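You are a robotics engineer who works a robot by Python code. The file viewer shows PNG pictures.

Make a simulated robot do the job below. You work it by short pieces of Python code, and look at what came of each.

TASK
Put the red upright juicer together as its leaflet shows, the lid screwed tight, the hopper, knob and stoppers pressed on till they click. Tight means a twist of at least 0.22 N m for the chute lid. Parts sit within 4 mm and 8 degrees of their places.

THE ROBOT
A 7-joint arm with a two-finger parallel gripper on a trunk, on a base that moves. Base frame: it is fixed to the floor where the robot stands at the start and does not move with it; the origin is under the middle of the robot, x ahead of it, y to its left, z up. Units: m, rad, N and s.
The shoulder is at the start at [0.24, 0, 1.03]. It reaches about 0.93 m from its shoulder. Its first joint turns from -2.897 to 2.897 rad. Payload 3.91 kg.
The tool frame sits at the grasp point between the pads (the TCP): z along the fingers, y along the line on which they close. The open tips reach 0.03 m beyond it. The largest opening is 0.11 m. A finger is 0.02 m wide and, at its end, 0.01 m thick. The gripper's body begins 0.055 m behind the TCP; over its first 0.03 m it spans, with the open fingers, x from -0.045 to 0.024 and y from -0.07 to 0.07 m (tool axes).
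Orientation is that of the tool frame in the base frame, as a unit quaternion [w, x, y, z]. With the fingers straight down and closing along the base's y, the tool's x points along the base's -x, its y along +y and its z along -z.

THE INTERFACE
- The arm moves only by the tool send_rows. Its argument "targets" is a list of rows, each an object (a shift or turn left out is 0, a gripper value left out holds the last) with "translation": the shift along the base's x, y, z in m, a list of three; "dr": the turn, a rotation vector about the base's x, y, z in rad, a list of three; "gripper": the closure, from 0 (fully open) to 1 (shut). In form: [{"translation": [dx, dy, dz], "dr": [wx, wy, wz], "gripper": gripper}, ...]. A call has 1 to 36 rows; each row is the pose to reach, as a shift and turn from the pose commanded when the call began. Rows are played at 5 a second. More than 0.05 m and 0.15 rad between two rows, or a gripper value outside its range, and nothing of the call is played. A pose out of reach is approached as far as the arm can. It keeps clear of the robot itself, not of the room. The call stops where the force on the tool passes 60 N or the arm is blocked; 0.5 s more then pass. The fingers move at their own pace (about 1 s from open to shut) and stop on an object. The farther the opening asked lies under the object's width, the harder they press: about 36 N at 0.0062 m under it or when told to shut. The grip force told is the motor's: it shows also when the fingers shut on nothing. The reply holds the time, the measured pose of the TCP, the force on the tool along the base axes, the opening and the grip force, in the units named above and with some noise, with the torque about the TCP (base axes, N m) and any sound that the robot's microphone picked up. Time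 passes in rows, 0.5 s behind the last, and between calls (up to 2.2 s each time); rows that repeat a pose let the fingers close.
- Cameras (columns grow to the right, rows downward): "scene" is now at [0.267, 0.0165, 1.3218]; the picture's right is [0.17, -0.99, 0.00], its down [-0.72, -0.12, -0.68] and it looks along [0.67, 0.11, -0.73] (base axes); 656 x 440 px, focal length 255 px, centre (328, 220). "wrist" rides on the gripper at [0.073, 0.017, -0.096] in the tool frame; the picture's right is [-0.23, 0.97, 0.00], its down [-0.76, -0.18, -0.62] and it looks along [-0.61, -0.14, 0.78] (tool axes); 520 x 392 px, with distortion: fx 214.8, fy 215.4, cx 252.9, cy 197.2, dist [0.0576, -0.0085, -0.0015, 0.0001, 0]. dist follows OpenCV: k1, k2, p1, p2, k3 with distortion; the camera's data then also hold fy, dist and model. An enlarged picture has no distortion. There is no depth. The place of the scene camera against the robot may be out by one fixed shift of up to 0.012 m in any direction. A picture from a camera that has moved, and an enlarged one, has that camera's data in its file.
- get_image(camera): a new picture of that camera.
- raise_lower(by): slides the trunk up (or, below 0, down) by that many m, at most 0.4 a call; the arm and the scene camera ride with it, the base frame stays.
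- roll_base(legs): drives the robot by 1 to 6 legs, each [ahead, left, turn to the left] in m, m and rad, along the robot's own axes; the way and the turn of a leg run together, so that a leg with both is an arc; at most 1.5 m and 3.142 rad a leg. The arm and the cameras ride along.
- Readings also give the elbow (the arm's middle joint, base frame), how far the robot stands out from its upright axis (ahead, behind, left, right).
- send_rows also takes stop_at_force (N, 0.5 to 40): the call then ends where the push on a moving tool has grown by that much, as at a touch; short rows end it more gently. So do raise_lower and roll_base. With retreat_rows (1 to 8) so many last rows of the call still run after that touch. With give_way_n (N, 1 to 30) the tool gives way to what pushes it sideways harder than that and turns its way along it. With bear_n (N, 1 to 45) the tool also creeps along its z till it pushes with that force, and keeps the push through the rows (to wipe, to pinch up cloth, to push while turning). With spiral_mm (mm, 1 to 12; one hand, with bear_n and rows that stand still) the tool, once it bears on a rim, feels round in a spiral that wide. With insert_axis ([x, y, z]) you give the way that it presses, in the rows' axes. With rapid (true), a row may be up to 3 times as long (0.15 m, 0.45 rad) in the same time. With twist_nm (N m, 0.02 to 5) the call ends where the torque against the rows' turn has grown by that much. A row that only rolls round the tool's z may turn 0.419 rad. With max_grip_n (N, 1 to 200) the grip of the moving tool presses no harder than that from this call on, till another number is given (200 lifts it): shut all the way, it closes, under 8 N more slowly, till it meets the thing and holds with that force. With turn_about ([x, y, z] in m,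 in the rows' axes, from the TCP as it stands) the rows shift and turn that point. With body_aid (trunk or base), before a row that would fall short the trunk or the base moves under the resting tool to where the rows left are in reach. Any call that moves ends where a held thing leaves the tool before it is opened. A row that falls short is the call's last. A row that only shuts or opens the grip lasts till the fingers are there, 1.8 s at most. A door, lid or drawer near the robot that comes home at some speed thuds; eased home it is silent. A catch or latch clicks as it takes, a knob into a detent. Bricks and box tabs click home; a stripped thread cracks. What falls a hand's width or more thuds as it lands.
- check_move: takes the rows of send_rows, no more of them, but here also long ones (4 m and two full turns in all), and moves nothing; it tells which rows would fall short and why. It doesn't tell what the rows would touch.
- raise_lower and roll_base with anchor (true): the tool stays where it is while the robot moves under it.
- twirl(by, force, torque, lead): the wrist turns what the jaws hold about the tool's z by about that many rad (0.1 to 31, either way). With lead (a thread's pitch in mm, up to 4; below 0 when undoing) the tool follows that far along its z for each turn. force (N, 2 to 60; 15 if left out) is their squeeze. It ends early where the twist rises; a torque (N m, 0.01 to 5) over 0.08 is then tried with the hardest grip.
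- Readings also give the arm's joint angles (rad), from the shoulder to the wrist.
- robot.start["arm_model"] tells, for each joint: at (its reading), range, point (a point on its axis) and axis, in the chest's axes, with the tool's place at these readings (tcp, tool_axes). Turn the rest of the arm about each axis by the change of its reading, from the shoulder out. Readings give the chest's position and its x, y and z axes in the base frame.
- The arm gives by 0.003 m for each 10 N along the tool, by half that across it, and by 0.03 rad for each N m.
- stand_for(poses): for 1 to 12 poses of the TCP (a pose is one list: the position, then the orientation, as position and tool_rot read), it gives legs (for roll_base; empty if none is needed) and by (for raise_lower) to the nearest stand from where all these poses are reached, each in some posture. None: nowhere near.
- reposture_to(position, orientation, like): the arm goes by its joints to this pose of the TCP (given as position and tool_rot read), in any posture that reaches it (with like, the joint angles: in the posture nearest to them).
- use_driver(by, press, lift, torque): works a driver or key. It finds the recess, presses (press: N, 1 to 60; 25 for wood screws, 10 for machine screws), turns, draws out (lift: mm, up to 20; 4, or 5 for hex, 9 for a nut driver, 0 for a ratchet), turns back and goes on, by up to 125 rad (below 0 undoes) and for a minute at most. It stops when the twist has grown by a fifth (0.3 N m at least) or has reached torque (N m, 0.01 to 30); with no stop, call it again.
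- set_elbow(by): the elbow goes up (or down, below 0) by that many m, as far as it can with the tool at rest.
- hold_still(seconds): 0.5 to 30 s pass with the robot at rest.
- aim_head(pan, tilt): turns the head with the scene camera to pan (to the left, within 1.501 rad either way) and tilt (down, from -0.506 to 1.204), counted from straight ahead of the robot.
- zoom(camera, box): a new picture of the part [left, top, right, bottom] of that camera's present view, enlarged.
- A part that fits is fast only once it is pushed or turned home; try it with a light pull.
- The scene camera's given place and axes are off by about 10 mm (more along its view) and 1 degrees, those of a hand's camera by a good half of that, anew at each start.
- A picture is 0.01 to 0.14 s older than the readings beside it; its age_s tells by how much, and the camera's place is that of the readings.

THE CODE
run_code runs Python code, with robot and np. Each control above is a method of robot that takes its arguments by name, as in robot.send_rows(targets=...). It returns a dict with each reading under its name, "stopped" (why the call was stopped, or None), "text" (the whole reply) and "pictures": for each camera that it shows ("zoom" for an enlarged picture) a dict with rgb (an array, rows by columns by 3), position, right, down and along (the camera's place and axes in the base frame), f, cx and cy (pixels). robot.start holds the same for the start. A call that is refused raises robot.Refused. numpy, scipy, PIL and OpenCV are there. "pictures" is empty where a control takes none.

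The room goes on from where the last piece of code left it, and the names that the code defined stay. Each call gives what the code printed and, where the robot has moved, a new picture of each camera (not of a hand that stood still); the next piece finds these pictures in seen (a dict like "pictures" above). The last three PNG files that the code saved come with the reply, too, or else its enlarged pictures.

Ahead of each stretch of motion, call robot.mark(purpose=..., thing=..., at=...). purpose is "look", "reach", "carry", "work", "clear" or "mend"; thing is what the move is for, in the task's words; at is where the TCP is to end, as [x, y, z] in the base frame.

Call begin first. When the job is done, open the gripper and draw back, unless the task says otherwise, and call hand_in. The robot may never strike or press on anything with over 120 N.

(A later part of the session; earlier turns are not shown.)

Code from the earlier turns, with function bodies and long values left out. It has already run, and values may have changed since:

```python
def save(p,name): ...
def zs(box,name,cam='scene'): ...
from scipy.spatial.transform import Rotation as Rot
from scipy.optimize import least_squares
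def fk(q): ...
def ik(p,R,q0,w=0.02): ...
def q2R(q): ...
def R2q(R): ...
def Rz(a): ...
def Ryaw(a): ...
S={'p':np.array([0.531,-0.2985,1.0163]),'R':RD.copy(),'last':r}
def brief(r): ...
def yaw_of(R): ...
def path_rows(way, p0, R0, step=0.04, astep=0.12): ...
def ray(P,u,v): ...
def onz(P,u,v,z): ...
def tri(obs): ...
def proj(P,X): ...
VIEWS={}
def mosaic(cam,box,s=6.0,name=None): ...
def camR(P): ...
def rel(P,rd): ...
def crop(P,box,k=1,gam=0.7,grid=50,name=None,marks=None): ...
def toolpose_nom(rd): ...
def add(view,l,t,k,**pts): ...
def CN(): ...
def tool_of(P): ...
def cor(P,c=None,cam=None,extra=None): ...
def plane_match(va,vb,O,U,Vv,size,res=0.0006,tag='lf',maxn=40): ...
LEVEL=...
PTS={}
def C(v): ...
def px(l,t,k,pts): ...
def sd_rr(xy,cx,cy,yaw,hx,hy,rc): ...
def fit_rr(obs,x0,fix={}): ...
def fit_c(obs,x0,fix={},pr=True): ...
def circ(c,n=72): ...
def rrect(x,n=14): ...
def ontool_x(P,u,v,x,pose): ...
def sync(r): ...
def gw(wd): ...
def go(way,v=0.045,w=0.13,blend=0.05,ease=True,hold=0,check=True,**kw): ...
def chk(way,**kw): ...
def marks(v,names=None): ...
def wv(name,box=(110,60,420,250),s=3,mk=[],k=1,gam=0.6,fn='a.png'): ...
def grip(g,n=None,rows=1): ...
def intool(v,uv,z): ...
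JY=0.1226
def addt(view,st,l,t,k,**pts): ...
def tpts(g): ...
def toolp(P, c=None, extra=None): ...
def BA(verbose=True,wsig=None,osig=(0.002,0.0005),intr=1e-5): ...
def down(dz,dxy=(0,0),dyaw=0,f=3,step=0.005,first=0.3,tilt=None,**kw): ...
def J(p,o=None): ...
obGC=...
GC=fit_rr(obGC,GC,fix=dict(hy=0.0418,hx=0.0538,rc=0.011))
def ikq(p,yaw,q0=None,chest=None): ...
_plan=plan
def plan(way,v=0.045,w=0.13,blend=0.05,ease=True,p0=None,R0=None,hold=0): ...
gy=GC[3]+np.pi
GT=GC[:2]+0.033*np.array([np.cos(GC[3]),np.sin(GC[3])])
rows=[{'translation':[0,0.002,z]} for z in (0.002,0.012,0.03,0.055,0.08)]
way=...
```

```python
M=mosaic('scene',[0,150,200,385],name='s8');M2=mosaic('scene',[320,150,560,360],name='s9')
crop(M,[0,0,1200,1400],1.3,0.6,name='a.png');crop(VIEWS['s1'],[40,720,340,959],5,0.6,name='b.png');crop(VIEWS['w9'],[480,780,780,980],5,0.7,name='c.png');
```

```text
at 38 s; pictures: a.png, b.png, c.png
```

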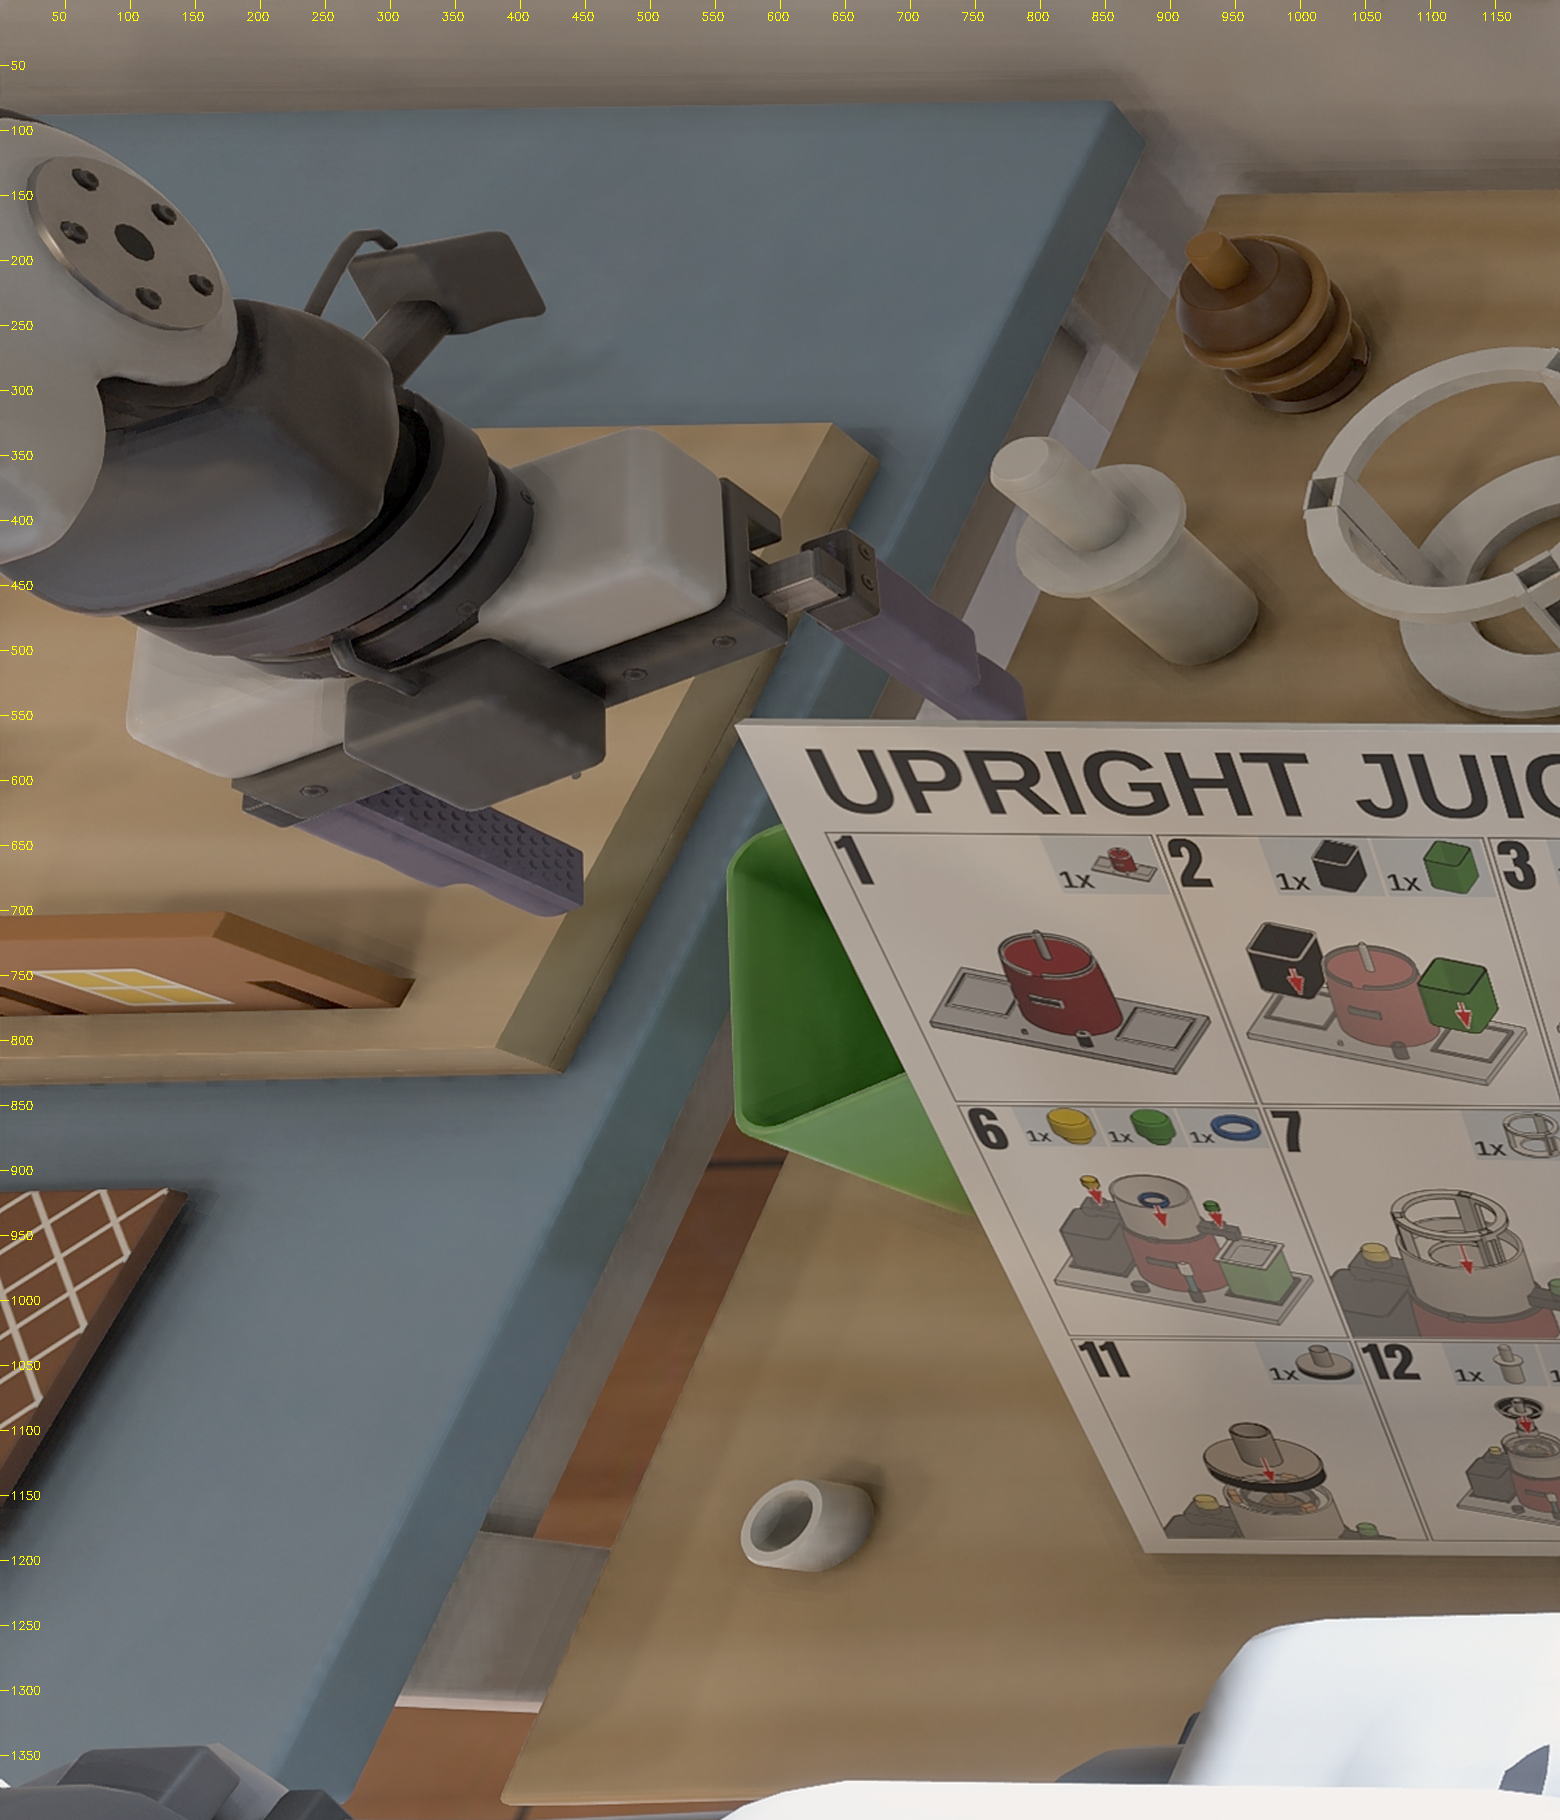

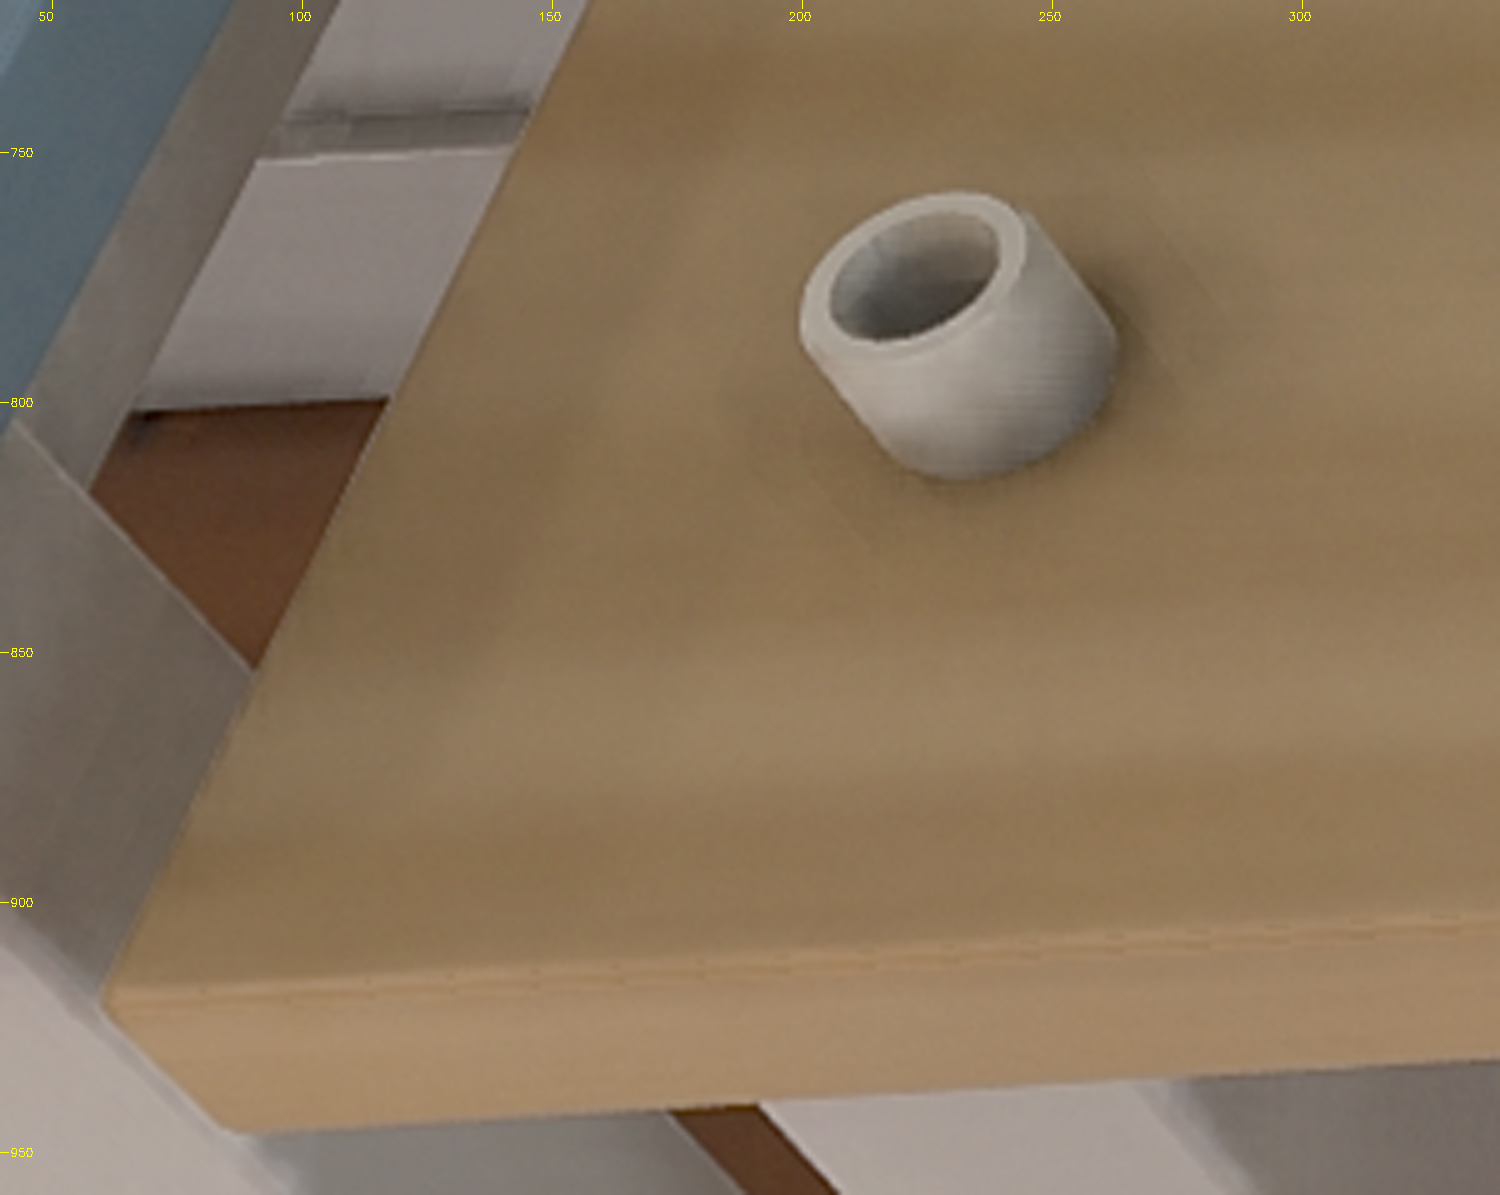

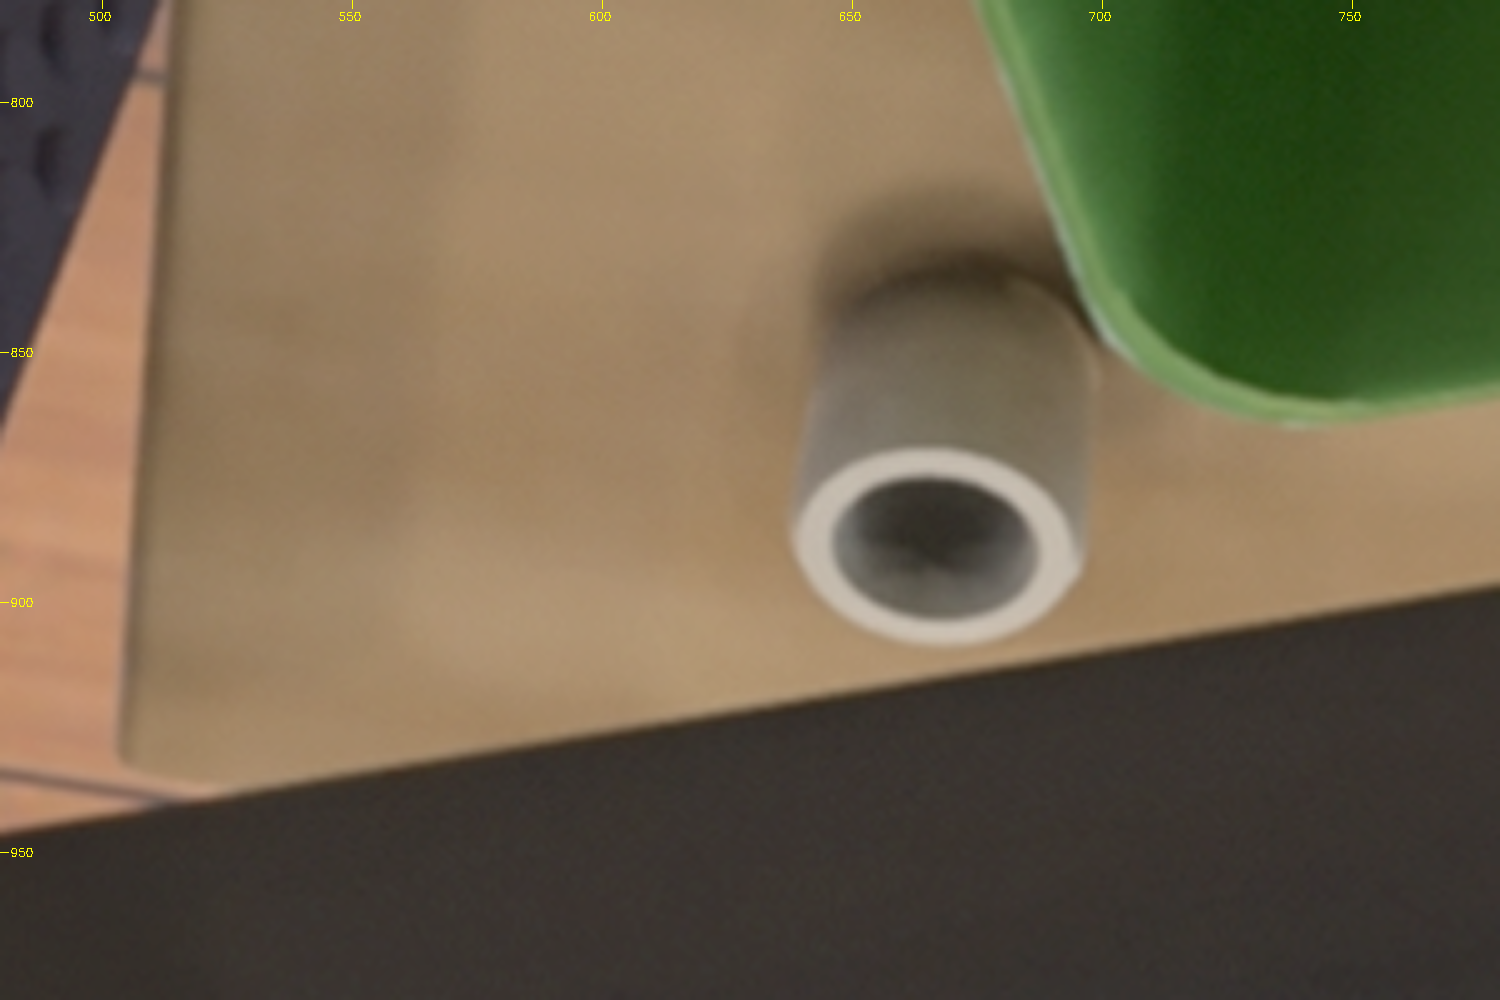

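```python
add('s1',40,720,5,sleeve=(914,276),tabFL=(102,995));add('s8',0,0,1.3,sleeve=(781,1522),tabFL=(501,1801),boardT=(495,1047),boardB=(563,1073))
add('w9',480,780,5,sleeve=(936,546),tabFL=(118,764));add('w9',0,0,1.1,boardT=(369,719),boardB=(411,663))
addt('s8','w9',0,0,1.3,a=(724,641),b=(635,674),d=(313,790))
LEVEL[2].append('tabFL')
BA()
obGC=obGC[:2]+[('w9',px(0,0,1.1,[(1101,520),(1120,800),(1000,918),(870,939),(655,620),(750,860),(641,570),(800,508)]))]
GC=fit_rr(obGC,GC,fix=dict(hy=0.0418,hx=0.0538,rc=0.011))
print(toolp(VIEWS['w9'])[0],S['p'])
```

```text
scene [-0.0012  0.0023 -0.0132 -0.0064  0.0021 -0.004   0.0027  0.0031 -0.0068] 
wrist [-0.0061  0.0048 -0.0052  0.0098 -0.0025  0.0023] sd [0.0005 0.0009 0.0009 0.0017 0.0013 0.0009] 
fing [0.0095 0.0015 0.03  ] scr [ 0.0226 -0.0621  0.0458  0.0251  0.001  -0.    ] [0.0003 0.001  0.0002 0.0001 0.0007 0.0004] intr [ 0. -0.  0. -0.] [0. 0. 0. 0.] cost 38.72818947351223
s1 rms 0.33 max 0.96 ('yellow', array([ 0.03,  0.05,  0.  , -0.14,  0.14, -0.11]))
s2 rms 0.17 max 0.58 ('RS_FRb', array([-0.  ,  0.  , -0.03, -0.04, -0.07,  0.03]))
s3 rms 0.26 max 0.44 ('yellow', array([-0.02, -0.03,  0.02,  0.06, -0.03, -0.  ]))
s4 rms 0.45 max 0.74 ('LS_FRb', array([ 0.06,  0.02, -0.05,  0.03,  0.04,  0.01]))
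s5 rms 0.25 max 0.51 ('LS_FRb', array([-0.03,  0.01,  0.05, -0.02, -0.04, -0.04]))
s8 rms 0.37 max 0.70 ('boardB', array([-0.05, -0.06,  0.  ,  0.11, -0.04,  0.11]))
w2 rms 0.55 max 1.17 ('yellow', array([ 0.36, -0.96,  0.17,  0.49,  1.51,  0.11]))
w3 rms 0.41 max 0.74 ('peg', array([ 0.73, -0.71, -0.12,  0.41,  1.04,  0.83]))
w4 rms 0.79 max 1.62 ('sieveBR', array([-0.7 ,  1.7 ,  0.7 ,  2.01, -0.39,  1.63]))
w6 rms 0.41 max 0.60 ('LS_FRb', array([-0.69, -0.15, -0.6 ,  2.25,  0.86, -4.12]))
w7 rms 0.33 max 0.65 ('LS_FRt', array([-1.41, -0.08, -0.6 ,  2.66,  1.03,  1.52]))
w9 rms 0.60 max 1.07 ('boardB', array([ 1.09,  0.34,  0.13, -2.4 ,  0.05, -3.06]))
fing rms 0.46 max 1.01 [ 0.2  0.1 -0.4 -0.   0.1  0.1 -0.5  0.2 -0.9 -0.2  0.2 -1. ]
tool rms 0.53 max 1.29 [ 0.1  0.2  0.3 -0.1 -0.2  0.3 -0.6  0.   1.3 -0.2  1.1 -0.3  0.4 -0.2 -0.1  0.1  0.8  0.4  0.6 -0.1  1.   1.1 -0.4  0.1 -0.5 -0.1  0.5  0.2]
  w2 TCP true-stated mm [-0.15  0.88 -0.76] rot [ 1.3 -0.5  0.9]
  w3 TCP true-stated mm [-0.85  0.7  -0.37] rot [ 1.2  0.7 -0. ]
  w4 TCP true-stated mm [0.85 1.51 0.36] rot [-2.   0.8 -1.5]
  w6 TCP true-stated mm [ 0.54 -0.8   0.2 ] rot [-2.4 -1.7  3.8]
  w7 TCP true-stated mm [-0.84 -1.19  0.23] rot [ 2.   2.5 -0.5]
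  w9 TCP true-stated mm [-0.17 -1.21  0.28] rot [0.9 2.9 2.4]
LS_BLt [ 1.2205 -0.0586  0.7764] [1.  0.8 1.4]
LS_BRt [ 1.2326 -0.1554  0.7765] [1.1 0.8 1.4]
LS_FLb [ 1.1002 -0.0737  0.773 ] [0.8 0.7 1.3]
RS_BRt [ 1.2654 -0.4227  0.7765] [1.2 1.  1.4]
RS_FLb [ 1.1331 -0.341   0.7729] [0.9 0.9 1.3]
RS_FRb [ 1.1449 -0.4377  0.773 ] [1.  0.9 1.3]
holder [ 1.0899 -0.3099  0.8023] [0.9 0.8 1.3]
shaft [ 1.1845 -0.2491  0.9686] [1.5 1.  1.6]
notchL [ 1.1153 -0.2471  0.916 ] [1.1 0.9 1.5]
notchR [ 1.1181 -0.2659  0.916 ] [1.1 0.9 1.5]
tabBR [ 1.3873 -0.4352  0.7585] [1.8 1.2 1.4]
rackBL [ 0.8158 -0.1872  0.7824] [0.7 0.8 1.3]
rackFL [ 0.7664 -0.1935  0.7825] [0.7 0.8 1.3]
rackFR [ 0.8013 -0.4703  0.7825] [0.8 0.9 1.3]
tabFR [ 0.7724 -0.5127  0.7584] [0.8 1.  1.4]
brush [ 0.822  -0.4396  0.8723] [0.7 0.8 1.2]
yellow [ 0.8157 -0.3906  0.7962] [0.7 0.8 1.3]
green [ 0.81   -0.3434  0.7968] [0.7 0.8 1.4]
LS_FRb [ 1.1122 -0.1702  0.7729] [0.8 0.7 1.3]
rackBR [ 0.8504 -0.4641  0.7825] [0.8 0.9 1.3]
peg [ 1.0775 -0.2109  0.7806] [0.8 0.8 1.3]
sieveBR [ 1.1001 -0.0297  0.7787] [0.9 0.8 1.5]
sleeve [0.709  0.5463 0.7814] [1.  1.2 1.4]
tabFL [0.6323 0.6037 0.7585] [1.1 1.4 1.4]
boardT [0.8228 0.6565 0.8458] [1.  1.3 1.4]
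boardB [0.8228 0.657  0.8202] [1.  1.3 1.4]
{'cx': np.float64(0.8663), 'cy': np.float64(0.5476), 'z': np.float64(0.8586), 'yaw': np.float64(0.5856), 'hx': np.float64(0.0538), 'hy': np.float64(0.0418), 'rc': np.float64(0.011)} res [ 0.2  0.5  0.   0.2  0.1  1.2  0.4 -0.1  0.2 -0.1  0.1  0.2  0.3  0.2 -0.2  0.3  0.3 -0.2 -0.4  0.1 -0.9 -0.1 -2.8]
[0.8919 0.5639 0.9263] [0.8921 0.5651 0.9261]
at 38 s; pictures: none, as the robot has not moved
```

```python
GT=GC[:2]+0.033*np.array([np.cos(GC[3]),np.sin(GC[3])]);pt=toolp(VIEWS['w9'])[0]
r=go([(S['p']+np.r_[GT-pt[:2],0.862-pt[2]],GC[3]+np.pi,None)],v=0.02)
r=grip(1.0,30)
W=wv('w10',box=(100,30,420,250),s=4,mk=[(rrect(GC),(255,0,255))],k=1.3);
```

```text
t 39.3 TCP [0.8956 0.569  0.8595] yaw -2.553 z [0.0009 0.0002] F [-0.7, 0.0, 0.1] T [-0.02, -0.04, 0.02] w 0.11 ff 0.1 stop: None
  q [-1.805, 1.686, 2.009, 1.299, 1.326, 1.185, -0.012] elb [0.6287, 0.3568, 1.1889] chest [0.5831, -0.0006, 1.1658]
  >> joints allow a turn about the tool's z of: [2.967, -3.142]
t 40.7 TCP [0.8956 0.569  0.8595] yaw -2.553 z [0.0014 0.0004] F [-0.1, 0.3, 0.0] T [0.03, -0.02, -0.02] w 0.0847 ff 27.6 stop: None
  q [-1.805, 1.686, 2.009, 1.299, 1.326, 1.185, -0.012] elb [0.6287, 0.3568, 1.1889] chest [0.5831, -0.0006, 1.1658]
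  >> mean force: [0.02, 0.05, -0.05]
  >> joints allow a turn about the tool's z of: [2.967, -3.142]
at 41 s; pictures: scene, wrist, a.png
```

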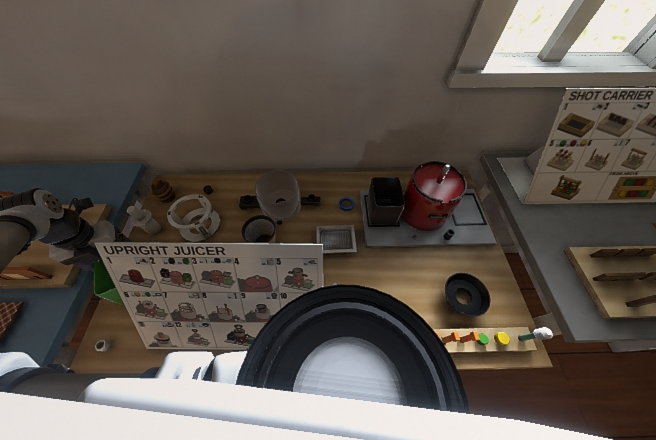

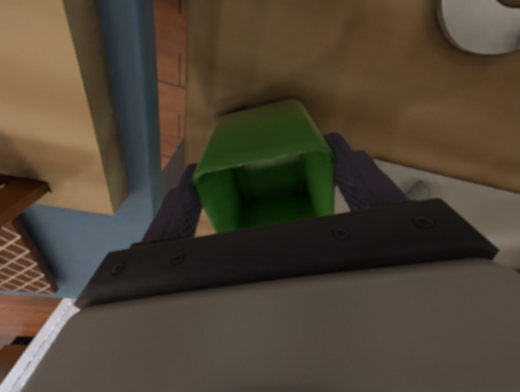

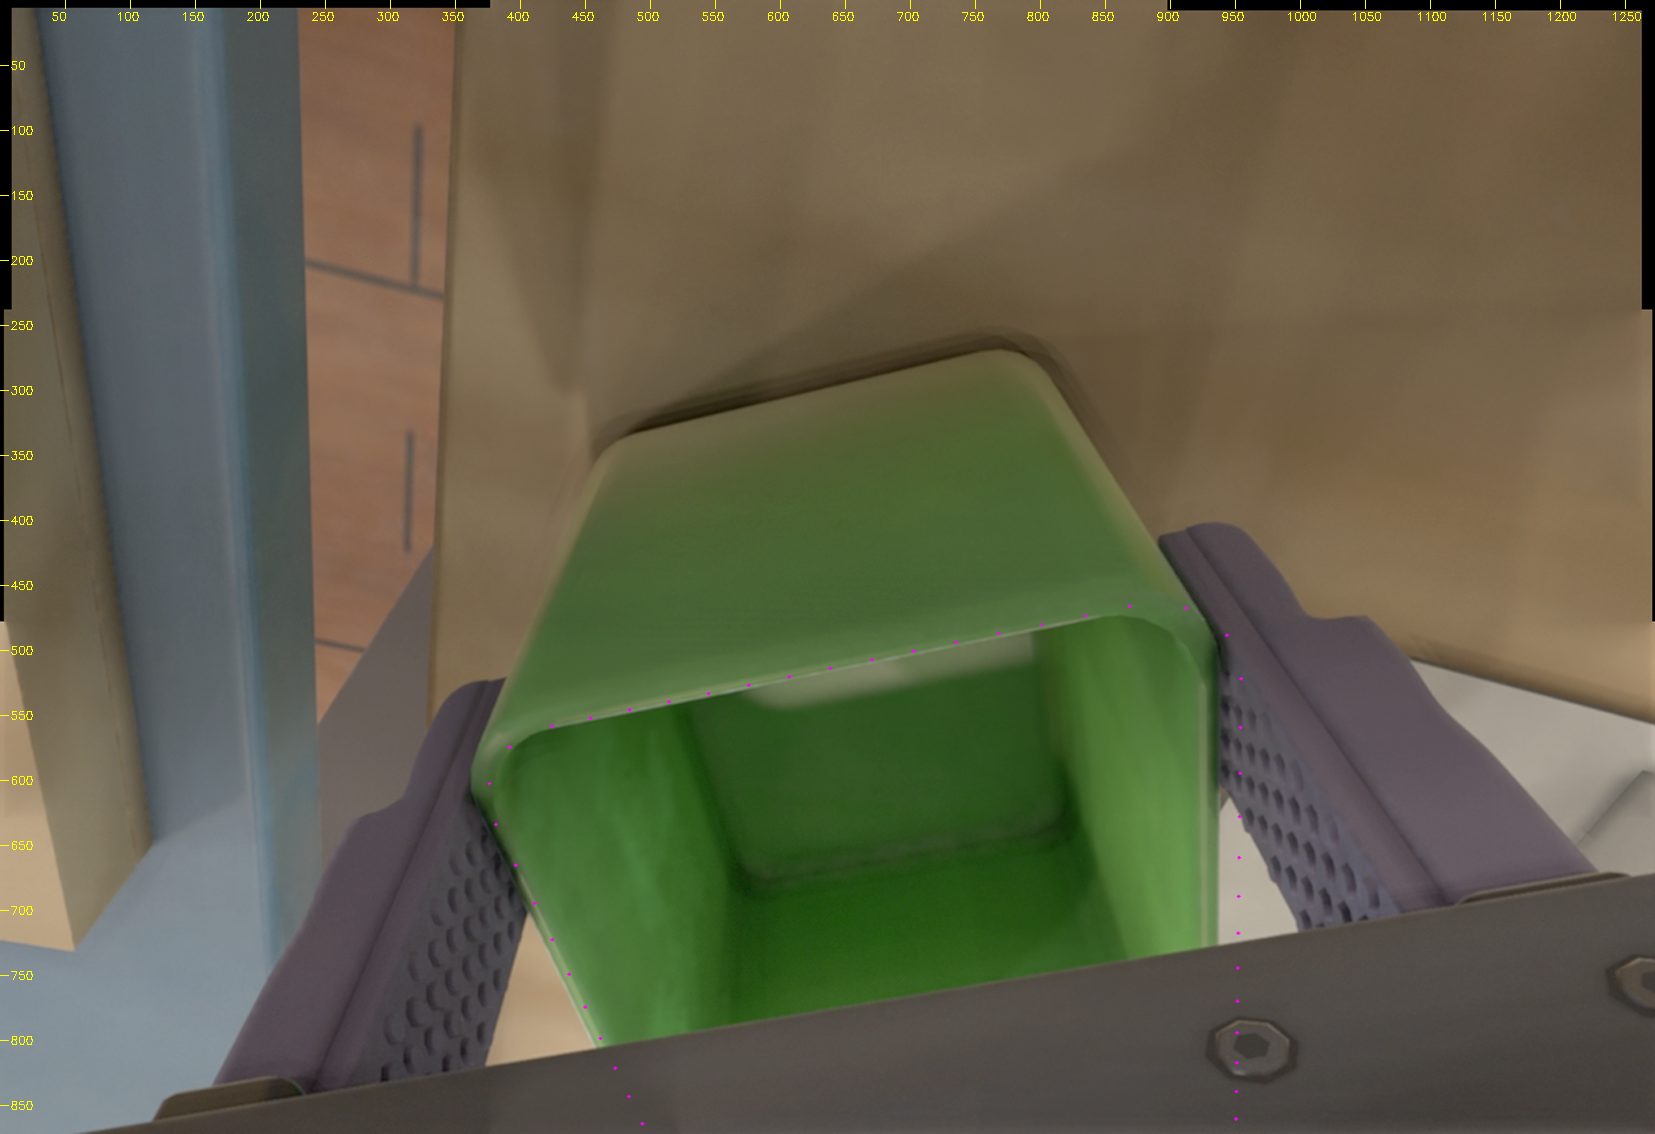

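```python
zt_=0.8595-0.8586
for uv in px(0,0,1.3,[(600,718),(1050,626),(1217,700),(1218,930),(500,850),(595,1040)]): print(intool('w10',uv,zt_))
for uv in px(0,0,1.1,[(850,337),(1250,230)]): print('black',intool('w6',uv,0.0013))
RS=(PTS['RS_BRt'][:2]+PTS['RS_FLb'][:2])/2;ex=np.array([np.cos(JY),np.sin(JY)]);ey=np.array([-np.sin(JY),np.cos(JY)])
T=RS+0.0335*ex;py=JY+np.pi
way=[([0.905,0.585,0.97],None,None),([1.03,0.54,1.03],3.65,None),([1.09,0.2,1.035],3.5,None),([1.11,-0.32,1.035],py,None),([T[0]-0.003,T[1]-0.012,0.99],py,None),([T[0],T[1]-0.003,0.92],py,None),([T[0],T[1],0.888],py,None)]
robot.mark(purpose='carry',thing='green cup',at=[T[0],T[1],0.874])
r=go(way,blend=0.06)
M=mosaic('scene',[425,150,535,260],name='s10');crop(M,[0,0,900,900],2,0.6,name='b.png',marks=marks('s10'))
W=wv('w11',box=(100,30,420,250),s=5,mk=[(np.array([PTS[n] for n in PTS if n[:2]!='lf']),(255,0,255))],k=1.1);
```

```text
[ 0.0174 -0.0237  0.0009]
[0.0171 0.0245 0.0009]
[0.0044 0.0409 0.0009]
[-0.0292  0.0409  0.0009]
[ 0.003  -0.0411  0.0009]
[-0.0303 -0.0411  0.0009]
black [ 0.0506 -0.0205  0.0013]
black [0.0511 0.022  0.0013]
t 47.6 TCP [ 1.2313 -0.3785  0.8887] yaw -3.021 z [0.0017 0.0044] F [-0.8, -0.3, -0.8] T [0.0, -0.05, 0.0] w 0.0847 ff 27.9 stop: None
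  q [0.134, 1.597, 1.85, 0.97, 1.393, 1.36, -1.206] elb [1.034, -0.0833, 1.1642] chest [0.5833, -0.0007, 1.1657]
  >> joints allow a turn about the tool's z of: [4.189, -1.745]
at 48 s; pictures: scene, wrist, b.png, a.png
```

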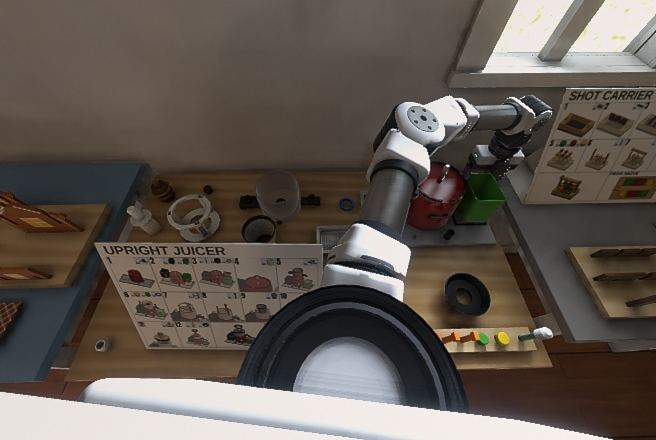

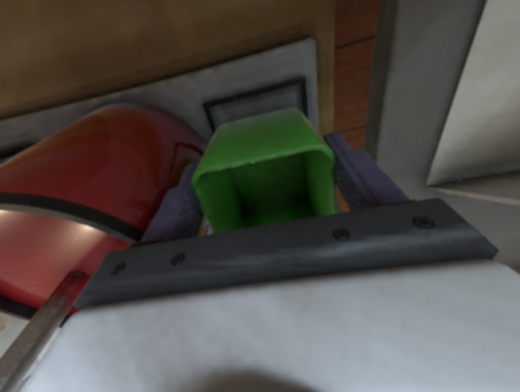

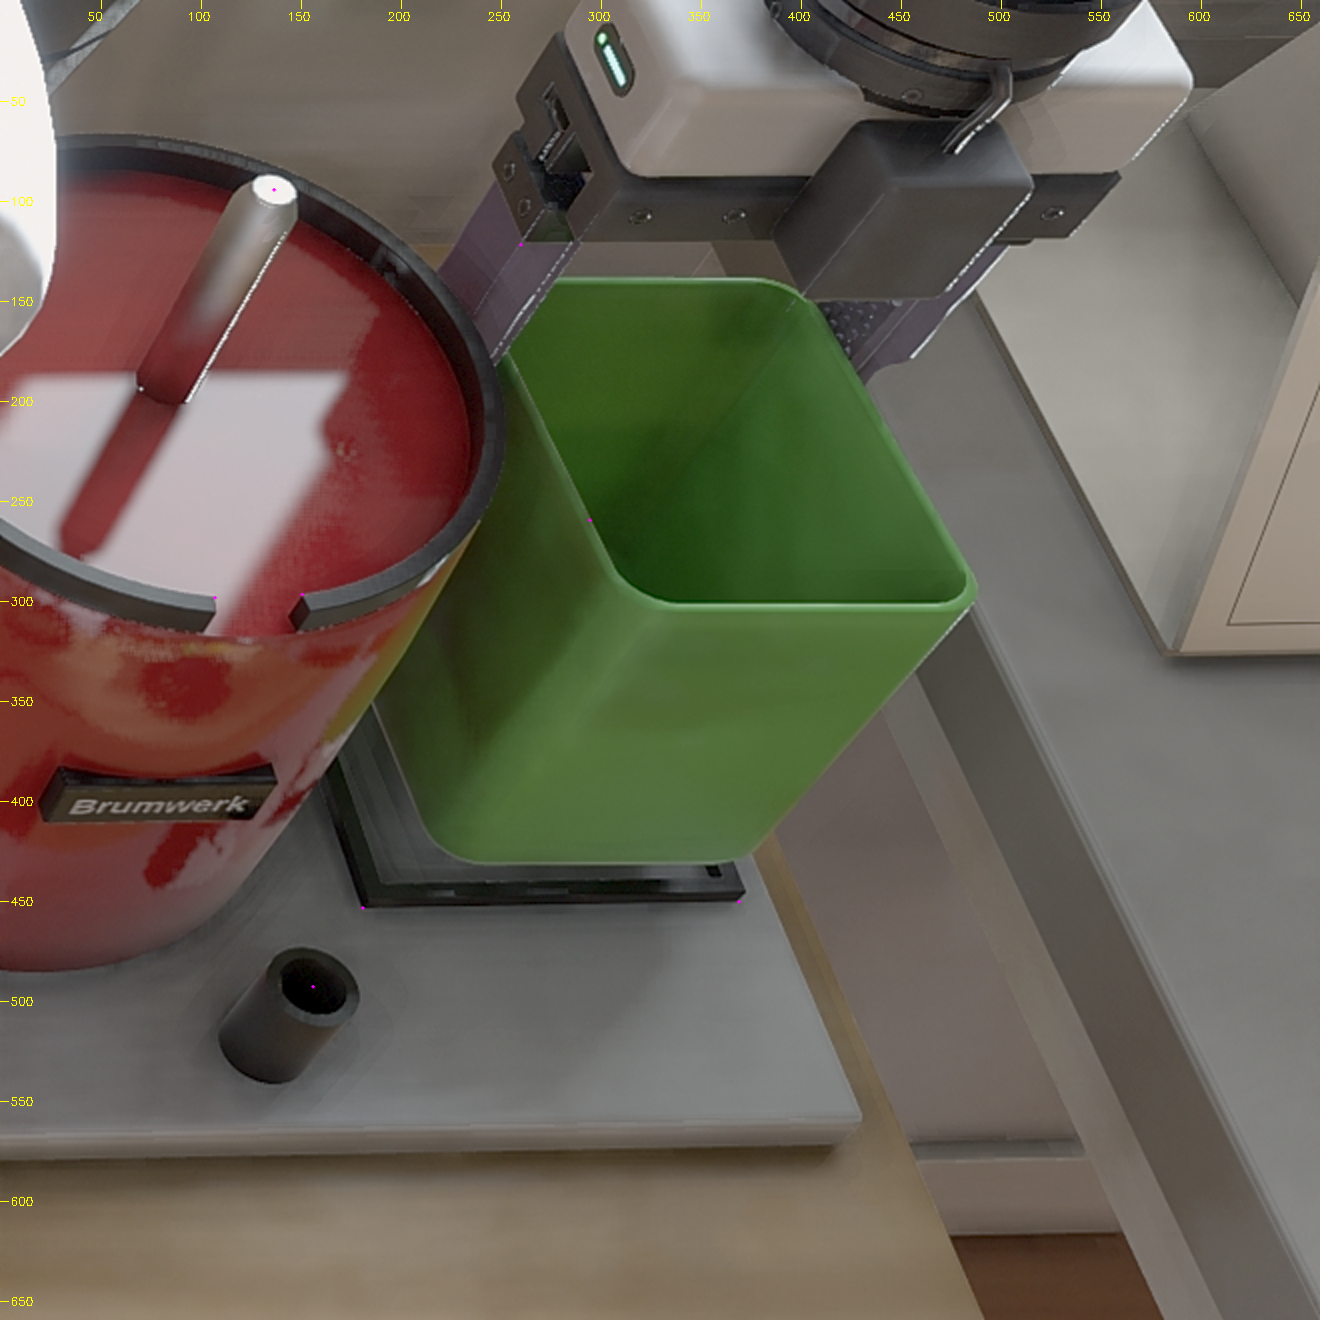

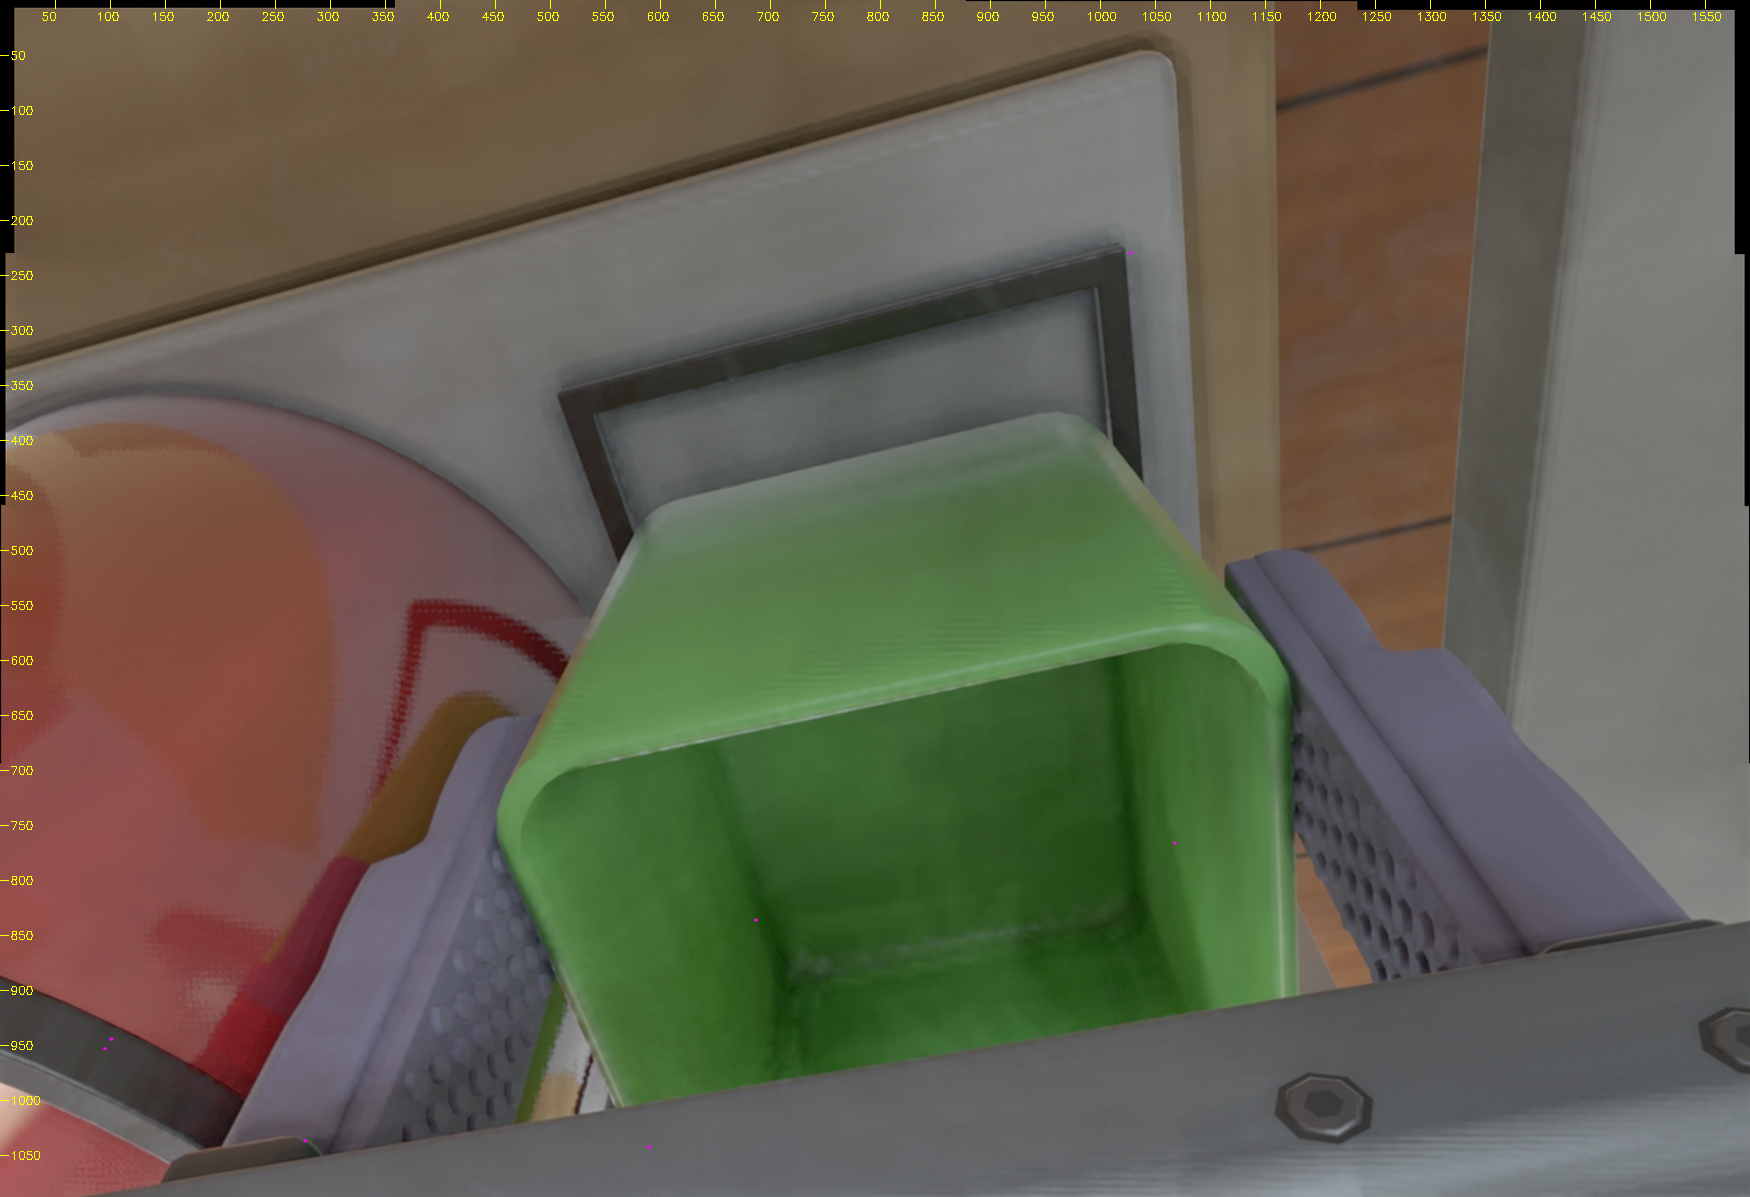

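```python
add('w11',0,0,1.1,RS_BRt=(1125,248),RS_BLt=(558,397));add('s10',0,0,2,RS_FLb=(363,908),RS_FRb=(740,901),holder=(313,986),shaft=(274,189),notchL=(215,597),notchR=(302,594))
addt('s10','w11',0,0,2,d=(641,216),c=(735,215),a=(1053,213))
BA(False)
RS=(PTS['RS_BRt'][:2]+PTS['RS_FLb'][:2])/2;print(RS,(PTS['RS_BLt'][:2]+PTS['RS_FRb'][:2])/2)
pt,Rt=toolp(VIEWS['w11']);print(pt,yaw_of(Rt),Rt[:,2])
def ray2(v,uv): return ray(C(v),*uv)
obs=[('s10',px(0,0,2,[(620,279),(750,278),(882,400),(962,555),(700,612),(930,611),(528,420),(593,545)]),0,0),('w11',px(0,0,1.1,[(650,753),(1100,660)]),0,-0.0028),('w11',px(0,0,1.1,[(1294,760),(1298,980),(545,950),(610,1090)]),0,0),
     ('s10',px(0,0,2,[(520,864),(700,863),(375,708),(420,815)]),-0.098,0),('w11',px(0,0,1.1,[(720,489),(1010,422)]),-0.098,0)]
def f(x):
    R=Rot.from_rotvec([x[3],x[4],0]).as_matrix()@Rz(x[5]);res=[]
    for v,uvs,z,off in obs:
        for uv in uvs:
            o,d=ray2(v,uv);o=R.T@(o-x[:3]);d=R.T@d;q=o+d*(z-o[2])/d[2]
            res.append((sd_rr(q[:2],0,0,0,0.0538,0.0415,0.011)[0]-off)*1000)
    return np.array(res)
s=least_squares(f,[1.199,-0.382,0.888,0,0,JY],x_scale=0.001);x=s.x;print(x,s.fun.round(1))
R=Rot.from_rotvec([x[3],x[4],0]).as_matrix()@Rz(x[5]);bot=x[:3]+R@[0,0,-0.1];print('top',J(x,RS),'bottom',J(bot,RS),bot)
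```

```text
scene [-0.0017  0.0023 -0.0122 -0.0067  0.0023 -0.0045  0.0025  0.0032 -0.0062] 
wrist [-0.0058  0.0051 -0.005   0.0101 -0.0025  0.0021] sd [0.0004 0.0008 0.0009 0.0017 0.0013 0.0009] 
fing [0.0095 0.0014 0.0301] scr [ 0.0227 -0.0622  0.0457  0.0251  0.0004  0.    ] [0.0003 0.001  0.0001 0.0001 0.0006 0.0004] intr [ 0. -0.  0. -0.] [0. 0. 0. 0.] cost 41.03261506511079
s1 rms 0.33 max 0.99 ('yellow', array([ 0.04,  0.05,  0.  , -0.12,  0.17, -0.09]))
s10 rms 0.12 max 0.23 ('RS_FRb', array([-0.03, -0.  ,  0.03, -0.  , -0.09, -0.02]))
s2 rms 0.16 max 0.53 ('RS_FRb', array([-0.  , -0.  , -0.04, -0.04, -0.03,  0.04]))
s3 rms 0.26 max 0.45 ('yellow', array([-0.01, -0.03,  0.01,  0.06, -0.  , -0.  ]))
s4 rms 0.46 max 0.75 ('LS_FRb', array([ 0.07,  0.03, -0.05,  0.03,  0.05,  0.02]))
s5 rms 0.25 max 0.51 ('LS_FRb', array([-0.02,  0.01,  0.05, -0.01, -0.03, -0.04]))
s8 rms 0.37 max 0.70 ('boardB', array([-0.05, -0.05, -0.01,  0.08, -0.06,  0.1 ]))
w11 rms 0.16 max 0.30 ('RS_BRt', array([ 0.74,  0.42,  0.22,  0.34, -1.41, -2.14]))
w2 rms 0.56 max 1.20 ('yellow', array([ 0.62, -1.01,  0.04,  0.63,  1.56, -0.2 ]))
w3 rms 0.42 max 0.82 ('peg', array([ 0.73, -0.61, -0.06,  0.55,  1.25,  0.72]))
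w4 rms 0.78 max 1.59 ('sieveBR', array([-1.07,  1.72,  0.78,  1.75, -0.19,  1.53]))
w6 rms 0.42 max 0.61 ('LS_FRb', array([-0.97, -0.11, -0.51,  2.26,  0.81, -4.35]))
w7 rms 0.33 max 0.60 ('LS_FRt', array([-1.21, -0.4 , -0.76,  2.68,  0.84,  1.05]))
w9 rms 0.61 max 1.07 ('boardB', array([ 0.99,  0.23,  0.05, -2.44, -0.21, -2.99]))
fing rms 0.49 max 1.02 [ 0.5 -0.  -0.4  0.2  0.   0.1 -0.4  0.4 -0.9 -0.1  0.4 -1. ]
tool rms 0.53 max 1.50 [ 0.2  0.2  0.4 -0.1 -0.3  0.3 -0.7  0.   1.5 -0.2  1.1 -0.3  0.3 -0.2 -0.3  0.1  0.7  0.4  0.5 -0.1  1.   1.2 -0.4  0.2 -0.5 -0.1  0.4  0.2 -0.2 -0.2 -0.5
 -0.1 -0.5 -0.2]
  w11 TCP true-stated mm [-0.48 -0.5   0.04] rot [ 2.4 -0.6  0.8]
  w2 TCP true-stated mm [-0.07  1.17 -0.7 ] rot [ 1.2 -0.3  1.1]
  w3 TCP true-stated mm [-0.76  0.74 -0.36] rot [1.3 0.8 0.2]
  w4 TCP true-stated mm [1.21 1.57 0.33] rot [-1.7  0.9 -1.3]
  w6 TCP true-stated mm [ 0.83 -0.73  0.15] rot [-2.4 -1.9  3.9]
  w7 TCP true-stated mm [-1.17 -0.99  0.15] rot [ 1.6  2.5 -0.3]
  w9 TCP true-stated mm [-0.09 -1.04  0.27] rot [1.  3.  2.2]
[ 1.1993 -0.3814] [ 1.199  -0.3815]
[ 1.2308 -0.379   0.8888] -3.0204432661909175 [ 0.0023  0.0067 -1.    ]
[ 1.1959 -0.3828  0.8906 -0.0178  0.0738  0.1094] [-0.8 -1.   1.4 -0.4  0.2  0.6  1.  -0.4  0.1  0.9  0.1  0.2  0.5  0.1 -1.6 -1.3  0.3 -0.3 -0.8 -0.4]
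top [-3.5949 -1.0377] bottom [-11.1271  -1.9008] [ 1.1885 -0.3846  0.7909]
at 48 s; pictures: none, as the robot has not moved
```

```python
for v,k,top,bot in (('w10',1.3,[(600,718),(1050,626)],[(680,421),(950,357)]),('w11',1.1,[(650,753),(1100,660)],[(720,489),(1010,422)])):
    print(v,[intool(v,uv,0.0009).round(4) for uv in px(0,0,k,top)],[intool(v,uv,0.099).round(4) for uv in px(0,0,k,bot)])
crop(VIEWS['s10'],[150,110,520,480],4,0.7,name='a.png',marks=[(proj(C('s10'),(rrect([0,0,z,0,0.0538,0.0415,0.011]))@R.T+x[:3]),(255,0,255)) for z in(0,-0.098)]);
```

```text
w10 [array([ 0.0168, -0.0236,  0.0009]), array([0.0166, 0.0246, 0.0009])] [array([ 0.0181, -0.0223,  0.099 ]), array([0.0177, 0.0253, 0.099 ])]
w11 [array([ 0.0169, -0.0218,  0.0009]), array([0.0168, 0.0236, 0.0009])] [array([ 0.0107, -0.0244,  0.099 ]), array([0.0103, 0.0251, 0.099 ])]
at 48 s; pictures: a.png
```

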